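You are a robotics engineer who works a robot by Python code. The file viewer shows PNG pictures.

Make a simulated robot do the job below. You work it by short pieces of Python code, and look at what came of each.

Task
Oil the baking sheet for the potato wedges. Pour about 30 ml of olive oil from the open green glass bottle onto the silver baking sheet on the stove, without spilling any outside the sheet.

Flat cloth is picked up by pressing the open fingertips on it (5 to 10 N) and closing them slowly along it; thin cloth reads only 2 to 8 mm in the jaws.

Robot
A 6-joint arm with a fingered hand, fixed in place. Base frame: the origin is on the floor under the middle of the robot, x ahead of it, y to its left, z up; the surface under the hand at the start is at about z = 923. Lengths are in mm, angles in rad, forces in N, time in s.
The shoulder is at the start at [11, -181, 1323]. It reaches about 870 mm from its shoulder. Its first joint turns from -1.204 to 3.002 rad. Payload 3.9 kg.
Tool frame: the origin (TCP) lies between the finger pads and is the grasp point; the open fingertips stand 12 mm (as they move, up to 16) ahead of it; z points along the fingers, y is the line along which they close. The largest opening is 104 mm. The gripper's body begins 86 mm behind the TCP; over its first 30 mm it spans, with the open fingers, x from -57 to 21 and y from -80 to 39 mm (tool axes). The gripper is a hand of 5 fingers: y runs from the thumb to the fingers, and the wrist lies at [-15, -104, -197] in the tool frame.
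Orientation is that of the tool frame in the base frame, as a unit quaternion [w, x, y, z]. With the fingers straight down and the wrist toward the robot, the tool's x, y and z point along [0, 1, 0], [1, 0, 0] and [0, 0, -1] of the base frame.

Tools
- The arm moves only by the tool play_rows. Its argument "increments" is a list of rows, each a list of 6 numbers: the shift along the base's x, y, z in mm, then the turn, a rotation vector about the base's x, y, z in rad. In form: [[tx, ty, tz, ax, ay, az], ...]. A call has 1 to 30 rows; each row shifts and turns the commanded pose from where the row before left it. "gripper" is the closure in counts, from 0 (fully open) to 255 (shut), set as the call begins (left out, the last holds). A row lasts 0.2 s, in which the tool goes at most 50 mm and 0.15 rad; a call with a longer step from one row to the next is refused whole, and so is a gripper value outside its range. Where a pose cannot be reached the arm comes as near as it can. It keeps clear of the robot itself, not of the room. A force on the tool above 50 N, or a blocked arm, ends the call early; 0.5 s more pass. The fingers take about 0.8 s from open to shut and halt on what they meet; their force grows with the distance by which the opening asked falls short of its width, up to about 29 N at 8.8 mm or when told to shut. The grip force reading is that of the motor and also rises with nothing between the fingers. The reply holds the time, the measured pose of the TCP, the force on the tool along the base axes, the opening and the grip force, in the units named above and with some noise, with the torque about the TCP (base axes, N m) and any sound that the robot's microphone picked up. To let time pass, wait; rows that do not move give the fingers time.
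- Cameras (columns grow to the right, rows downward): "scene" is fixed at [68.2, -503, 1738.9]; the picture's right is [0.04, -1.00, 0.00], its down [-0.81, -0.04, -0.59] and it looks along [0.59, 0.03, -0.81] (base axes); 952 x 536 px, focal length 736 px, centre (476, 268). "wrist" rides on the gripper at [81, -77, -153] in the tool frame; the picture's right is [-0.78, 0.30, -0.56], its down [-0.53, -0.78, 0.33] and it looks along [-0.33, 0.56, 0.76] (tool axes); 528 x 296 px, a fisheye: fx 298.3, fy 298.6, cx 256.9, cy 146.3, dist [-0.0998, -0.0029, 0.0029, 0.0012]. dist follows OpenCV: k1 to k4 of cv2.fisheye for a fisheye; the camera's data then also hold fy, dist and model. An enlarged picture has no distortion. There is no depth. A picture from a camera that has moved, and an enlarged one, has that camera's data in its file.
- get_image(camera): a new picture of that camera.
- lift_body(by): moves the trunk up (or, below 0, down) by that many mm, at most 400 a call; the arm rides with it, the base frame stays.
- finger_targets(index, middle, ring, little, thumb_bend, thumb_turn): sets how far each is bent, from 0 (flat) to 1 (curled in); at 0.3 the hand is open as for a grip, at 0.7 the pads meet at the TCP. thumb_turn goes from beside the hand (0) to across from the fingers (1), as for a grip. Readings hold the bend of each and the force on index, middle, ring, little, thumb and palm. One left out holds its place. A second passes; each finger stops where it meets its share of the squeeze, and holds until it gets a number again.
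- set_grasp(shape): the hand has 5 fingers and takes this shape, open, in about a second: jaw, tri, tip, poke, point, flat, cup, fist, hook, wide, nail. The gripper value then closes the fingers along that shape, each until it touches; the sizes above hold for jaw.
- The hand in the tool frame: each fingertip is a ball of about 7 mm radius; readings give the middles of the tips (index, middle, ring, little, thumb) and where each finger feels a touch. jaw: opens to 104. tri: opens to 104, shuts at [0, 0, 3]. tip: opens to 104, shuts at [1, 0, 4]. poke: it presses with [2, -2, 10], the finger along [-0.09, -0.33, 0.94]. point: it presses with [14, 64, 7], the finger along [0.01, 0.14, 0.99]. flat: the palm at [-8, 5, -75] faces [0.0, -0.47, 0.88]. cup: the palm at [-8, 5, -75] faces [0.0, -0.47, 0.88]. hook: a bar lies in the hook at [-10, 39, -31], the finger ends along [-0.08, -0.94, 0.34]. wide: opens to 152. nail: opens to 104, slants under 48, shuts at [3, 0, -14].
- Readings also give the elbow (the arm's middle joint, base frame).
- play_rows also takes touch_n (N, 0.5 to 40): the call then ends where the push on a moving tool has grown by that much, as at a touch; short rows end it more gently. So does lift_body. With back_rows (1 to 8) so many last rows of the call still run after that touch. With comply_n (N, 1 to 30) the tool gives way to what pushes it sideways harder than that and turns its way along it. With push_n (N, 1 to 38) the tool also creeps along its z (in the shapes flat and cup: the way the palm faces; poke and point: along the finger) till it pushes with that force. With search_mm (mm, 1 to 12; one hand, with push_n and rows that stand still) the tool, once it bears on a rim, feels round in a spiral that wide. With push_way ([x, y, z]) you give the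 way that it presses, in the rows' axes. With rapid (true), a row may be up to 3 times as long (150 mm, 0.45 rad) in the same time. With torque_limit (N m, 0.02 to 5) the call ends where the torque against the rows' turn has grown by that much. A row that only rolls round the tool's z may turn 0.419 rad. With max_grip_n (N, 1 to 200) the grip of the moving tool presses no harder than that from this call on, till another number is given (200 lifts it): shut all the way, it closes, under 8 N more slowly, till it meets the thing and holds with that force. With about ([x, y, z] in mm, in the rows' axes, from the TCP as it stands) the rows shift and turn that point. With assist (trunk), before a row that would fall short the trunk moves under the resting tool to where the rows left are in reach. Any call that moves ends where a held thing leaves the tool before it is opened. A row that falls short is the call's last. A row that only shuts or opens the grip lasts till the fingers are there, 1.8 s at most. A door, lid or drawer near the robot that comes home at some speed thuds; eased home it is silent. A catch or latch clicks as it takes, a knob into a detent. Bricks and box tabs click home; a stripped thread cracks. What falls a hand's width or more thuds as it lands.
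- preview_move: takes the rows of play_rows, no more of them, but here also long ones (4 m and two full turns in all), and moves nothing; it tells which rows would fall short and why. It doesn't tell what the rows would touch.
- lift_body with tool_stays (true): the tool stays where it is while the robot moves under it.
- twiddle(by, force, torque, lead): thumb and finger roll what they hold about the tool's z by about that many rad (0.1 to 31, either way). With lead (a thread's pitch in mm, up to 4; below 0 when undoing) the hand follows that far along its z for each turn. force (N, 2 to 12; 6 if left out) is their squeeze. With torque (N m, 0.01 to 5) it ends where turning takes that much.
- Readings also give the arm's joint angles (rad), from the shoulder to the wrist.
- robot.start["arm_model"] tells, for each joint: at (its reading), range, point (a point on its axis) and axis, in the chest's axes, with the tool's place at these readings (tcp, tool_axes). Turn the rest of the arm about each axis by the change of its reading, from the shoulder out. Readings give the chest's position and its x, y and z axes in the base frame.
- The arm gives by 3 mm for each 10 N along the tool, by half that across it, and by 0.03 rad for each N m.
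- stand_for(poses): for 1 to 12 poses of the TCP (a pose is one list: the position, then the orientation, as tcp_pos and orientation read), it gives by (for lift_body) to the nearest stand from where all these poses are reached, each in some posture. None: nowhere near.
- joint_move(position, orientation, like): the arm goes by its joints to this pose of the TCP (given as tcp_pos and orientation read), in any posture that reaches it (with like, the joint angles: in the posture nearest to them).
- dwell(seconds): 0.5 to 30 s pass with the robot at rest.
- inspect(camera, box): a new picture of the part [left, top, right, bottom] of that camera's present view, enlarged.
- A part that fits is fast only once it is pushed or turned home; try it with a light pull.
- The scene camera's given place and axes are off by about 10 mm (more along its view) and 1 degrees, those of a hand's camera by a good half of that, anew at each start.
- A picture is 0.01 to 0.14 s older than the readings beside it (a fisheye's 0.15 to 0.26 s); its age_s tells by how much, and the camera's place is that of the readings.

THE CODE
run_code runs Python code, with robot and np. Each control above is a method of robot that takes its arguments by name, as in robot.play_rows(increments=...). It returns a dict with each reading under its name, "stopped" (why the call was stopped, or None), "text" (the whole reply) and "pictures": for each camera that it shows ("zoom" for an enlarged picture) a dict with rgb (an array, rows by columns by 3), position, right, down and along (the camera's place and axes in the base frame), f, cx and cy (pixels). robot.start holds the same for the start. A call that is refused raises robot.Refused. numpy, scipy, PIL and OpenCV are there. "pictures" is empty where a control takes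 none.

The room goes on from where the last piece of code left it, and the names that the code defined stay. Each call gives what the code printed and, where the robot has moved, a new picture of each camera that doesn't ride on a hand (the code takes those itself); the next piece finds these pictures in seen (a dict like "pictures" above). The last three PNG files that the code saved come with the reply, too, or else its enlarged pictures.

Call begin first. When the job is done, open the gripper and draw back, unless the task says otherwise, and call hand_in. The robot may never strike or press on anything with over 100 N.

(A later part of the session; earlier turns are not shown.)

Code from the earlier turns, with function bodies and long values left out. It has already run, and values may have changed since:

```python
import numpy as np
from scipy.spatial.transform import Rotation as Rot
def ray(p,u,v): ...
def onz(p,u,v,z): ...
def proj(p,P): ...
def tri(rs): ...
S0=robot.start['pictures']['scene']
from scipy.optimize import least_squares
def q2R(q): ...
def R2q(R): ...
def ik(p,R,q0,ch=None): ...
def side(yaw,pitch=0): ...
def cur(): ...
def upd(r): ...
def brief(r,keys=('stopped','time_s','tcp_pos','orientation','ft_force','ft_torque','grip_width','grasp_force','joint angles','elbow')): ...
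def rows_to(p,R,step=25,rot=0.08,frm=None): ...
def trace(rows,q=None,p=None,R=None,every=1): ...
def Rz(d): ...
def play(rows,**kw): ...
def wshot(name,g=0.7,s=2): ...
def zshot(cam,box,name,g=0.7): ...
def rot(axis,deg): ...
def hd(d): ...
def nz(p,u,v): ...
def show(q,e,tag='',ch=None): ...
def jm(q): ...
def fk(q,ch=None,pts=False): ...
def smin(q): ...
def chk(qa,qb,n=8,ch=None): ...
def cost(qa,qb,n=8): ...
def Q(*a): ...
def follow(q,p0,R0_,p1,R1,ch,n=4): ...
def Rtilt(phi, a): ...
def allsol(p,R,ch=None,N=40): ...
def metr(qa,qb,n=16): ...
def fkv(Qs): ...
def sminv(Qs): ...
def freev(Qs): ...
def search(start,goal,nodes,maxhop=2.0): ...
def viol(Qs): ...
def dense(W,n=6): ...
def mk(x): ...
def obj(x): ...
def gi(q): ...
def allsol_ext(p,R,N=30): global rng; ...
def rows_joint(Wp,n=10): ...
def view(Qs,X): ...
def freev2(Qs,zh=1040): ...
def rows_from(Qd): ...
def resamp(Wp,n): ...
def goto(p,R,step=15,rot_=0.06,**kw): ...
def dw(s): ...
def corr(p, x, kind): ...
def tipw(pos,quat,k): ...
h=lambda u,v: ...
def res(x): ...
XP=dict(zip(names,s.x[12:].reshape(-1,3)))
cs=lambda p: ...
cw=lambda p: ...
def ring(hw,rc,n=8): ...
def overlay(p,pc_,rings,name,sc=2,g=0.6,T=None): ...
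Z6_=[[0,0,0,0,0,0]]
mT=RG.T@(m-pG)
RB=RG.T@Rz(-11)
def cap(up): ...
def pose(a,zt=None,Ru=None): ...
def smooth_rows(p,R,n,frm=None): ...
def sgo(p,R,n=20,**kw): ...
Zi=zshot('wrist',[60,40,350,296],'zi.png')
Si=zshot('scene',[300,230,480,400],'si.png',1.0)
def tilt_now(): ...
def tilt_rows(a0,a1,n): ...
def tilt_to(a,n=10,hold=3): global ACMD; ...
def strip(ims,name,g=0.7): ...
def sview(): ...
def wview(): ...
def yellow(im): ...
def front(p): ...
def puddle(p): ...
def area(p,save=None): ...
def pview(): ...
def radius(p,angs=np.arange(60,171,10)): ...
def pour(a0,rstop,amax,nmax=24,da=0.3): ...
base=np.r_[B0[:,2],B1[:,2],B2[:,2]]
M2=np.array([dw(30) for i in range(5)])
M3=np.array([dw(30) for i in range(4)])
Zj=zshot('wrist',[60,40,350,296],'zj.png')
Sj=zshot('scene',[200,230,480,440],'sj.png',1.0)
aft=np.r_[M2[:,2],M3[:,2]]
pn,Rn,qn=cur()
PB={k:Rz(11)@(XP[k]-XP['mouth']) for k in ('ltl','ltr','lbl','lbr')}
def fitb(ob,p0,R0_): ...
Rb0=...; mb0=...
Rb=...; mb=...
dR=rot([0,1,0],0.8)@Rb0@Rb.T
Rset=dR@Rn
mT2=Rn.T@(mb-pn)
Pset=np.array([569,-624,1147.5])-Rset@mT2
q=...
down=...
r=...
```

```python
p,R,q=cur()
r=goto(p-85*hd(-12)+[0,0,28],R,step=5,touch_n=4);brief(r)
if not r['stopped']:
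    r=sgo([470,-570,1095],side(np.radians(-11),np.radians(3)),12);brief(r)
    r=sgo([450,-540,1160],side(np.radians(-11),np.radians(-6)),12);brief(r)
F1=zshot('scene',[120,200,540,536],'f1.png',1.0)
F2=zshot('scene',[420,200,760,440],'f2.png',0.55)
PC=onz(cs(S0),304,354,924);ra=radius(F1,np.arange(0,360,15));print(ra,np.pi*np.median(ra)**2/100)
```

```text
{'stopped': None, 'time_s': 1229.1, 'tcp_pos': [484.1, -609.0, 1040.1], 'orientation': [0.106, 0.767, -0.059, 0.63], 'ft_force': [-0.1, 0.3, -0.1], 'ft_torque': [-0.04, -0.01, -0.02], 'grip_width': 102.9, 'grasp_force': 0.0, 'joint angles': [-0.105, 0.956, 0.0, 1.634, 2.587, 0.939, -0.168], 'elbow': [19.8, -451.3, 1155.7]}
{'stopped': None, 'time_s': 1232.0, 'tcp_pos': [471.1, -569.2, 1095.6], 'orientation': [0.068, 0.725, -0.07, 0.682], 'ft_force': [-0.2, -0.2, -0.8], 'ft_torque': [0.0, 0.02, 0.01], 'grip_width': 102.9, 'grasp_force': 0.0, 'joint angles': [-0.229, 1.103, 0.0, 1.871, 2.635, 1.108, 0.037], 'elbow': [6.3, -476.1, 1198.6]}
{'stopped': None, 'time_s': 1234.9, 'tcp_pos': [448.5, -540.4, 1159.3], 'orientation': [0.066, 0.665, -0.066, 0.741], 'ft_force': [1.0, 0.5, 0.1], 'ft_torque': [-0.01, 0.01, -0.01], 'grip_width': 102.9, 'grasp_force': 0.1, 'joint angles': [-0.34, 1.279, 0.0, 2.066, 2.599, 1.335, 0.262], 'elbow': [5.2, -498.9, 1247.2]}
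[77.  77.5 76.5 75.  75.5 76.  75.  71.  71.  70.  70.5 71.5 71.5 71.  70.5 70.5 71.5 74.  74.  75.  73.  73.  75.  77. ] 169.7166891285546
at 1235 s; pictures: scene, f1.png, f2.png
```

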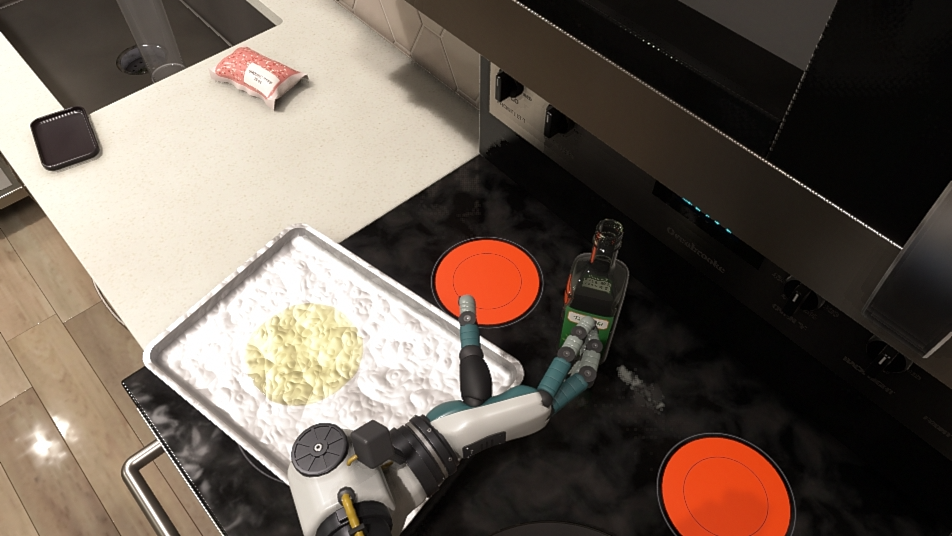

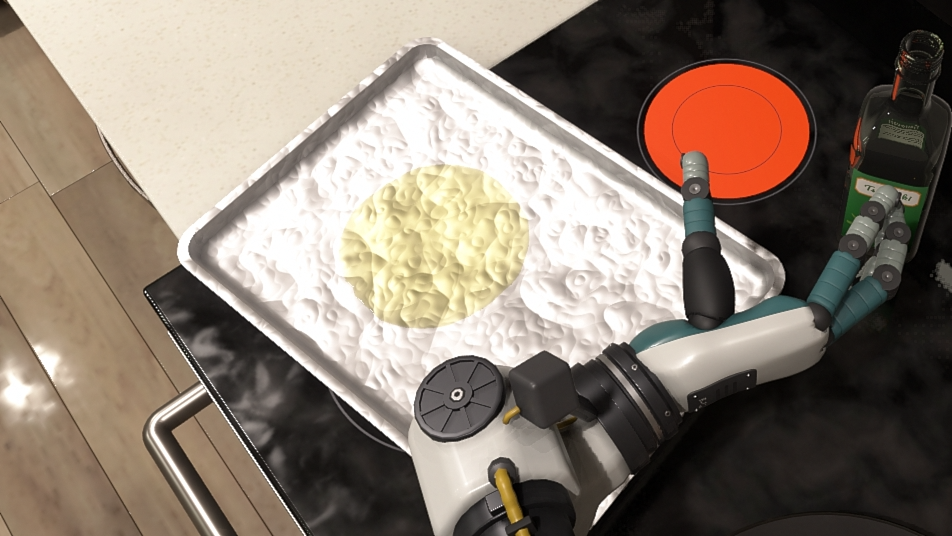

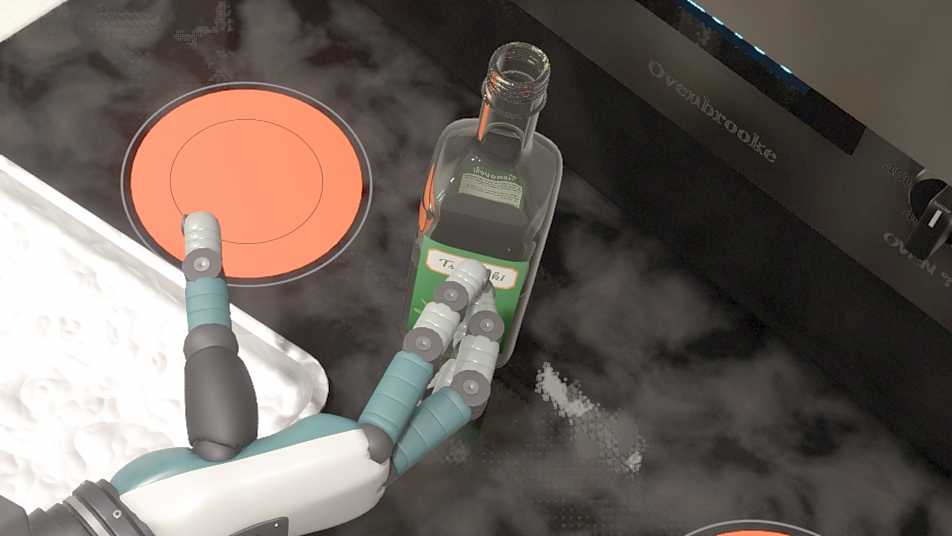

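```python
r=sgo([480,-370,1200],side(np.radians(5),np.radians(-6)),18)
if r: brief(r)
F2=zshot('scene',[400,280,720,536],'f2.png',0.6)
```

```text
{'stopped': None, 'time_s': 1239.0, 'tcp_pos': [479.9, -369.9, 1199.0], 'orientation': [-0.029, 0.668, 0.028, 0.743], 'ft_force': [0.6, -0.5, -0.6], 'ft_torque': [-0.04, 0.0, 0.02], 'grip_width': 102.9, 'grasp_force': 0.0, 'joint angles': [-0.141, 0.904, 0.0, 2.342, 2.58, 1.178, -0.264], 'elbow': [11.0, -441.9, 1142.8]}
at 1239 s; pictures: scene, f2.png
```

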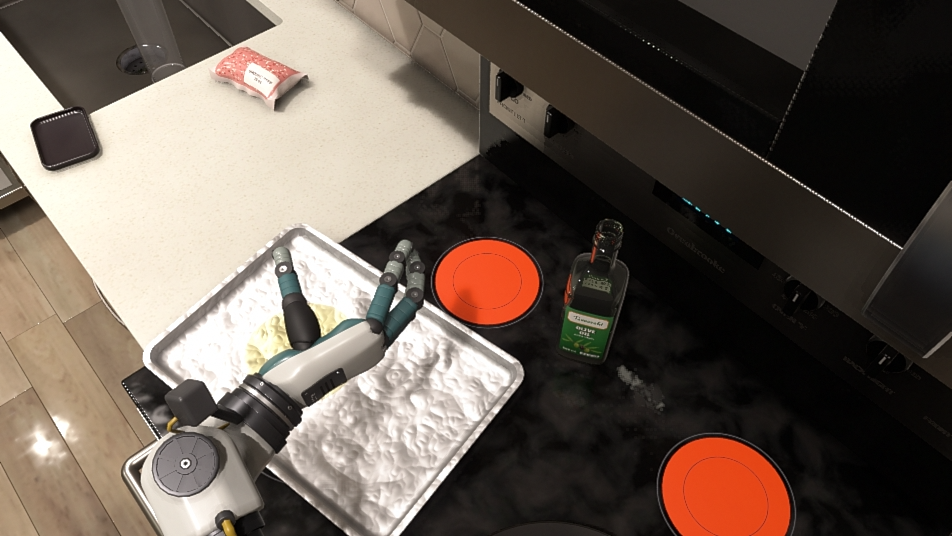

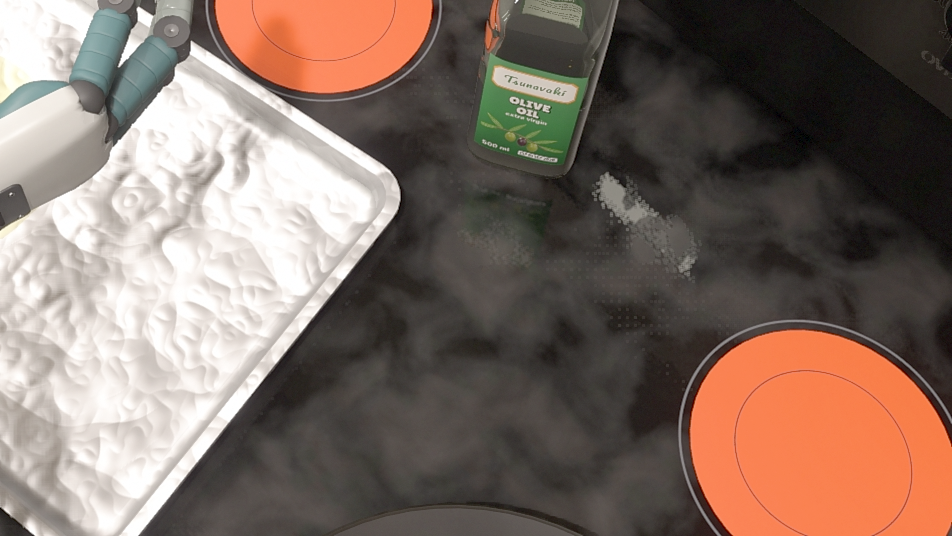

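Request:
hand_in()

```text
Handed in.
```

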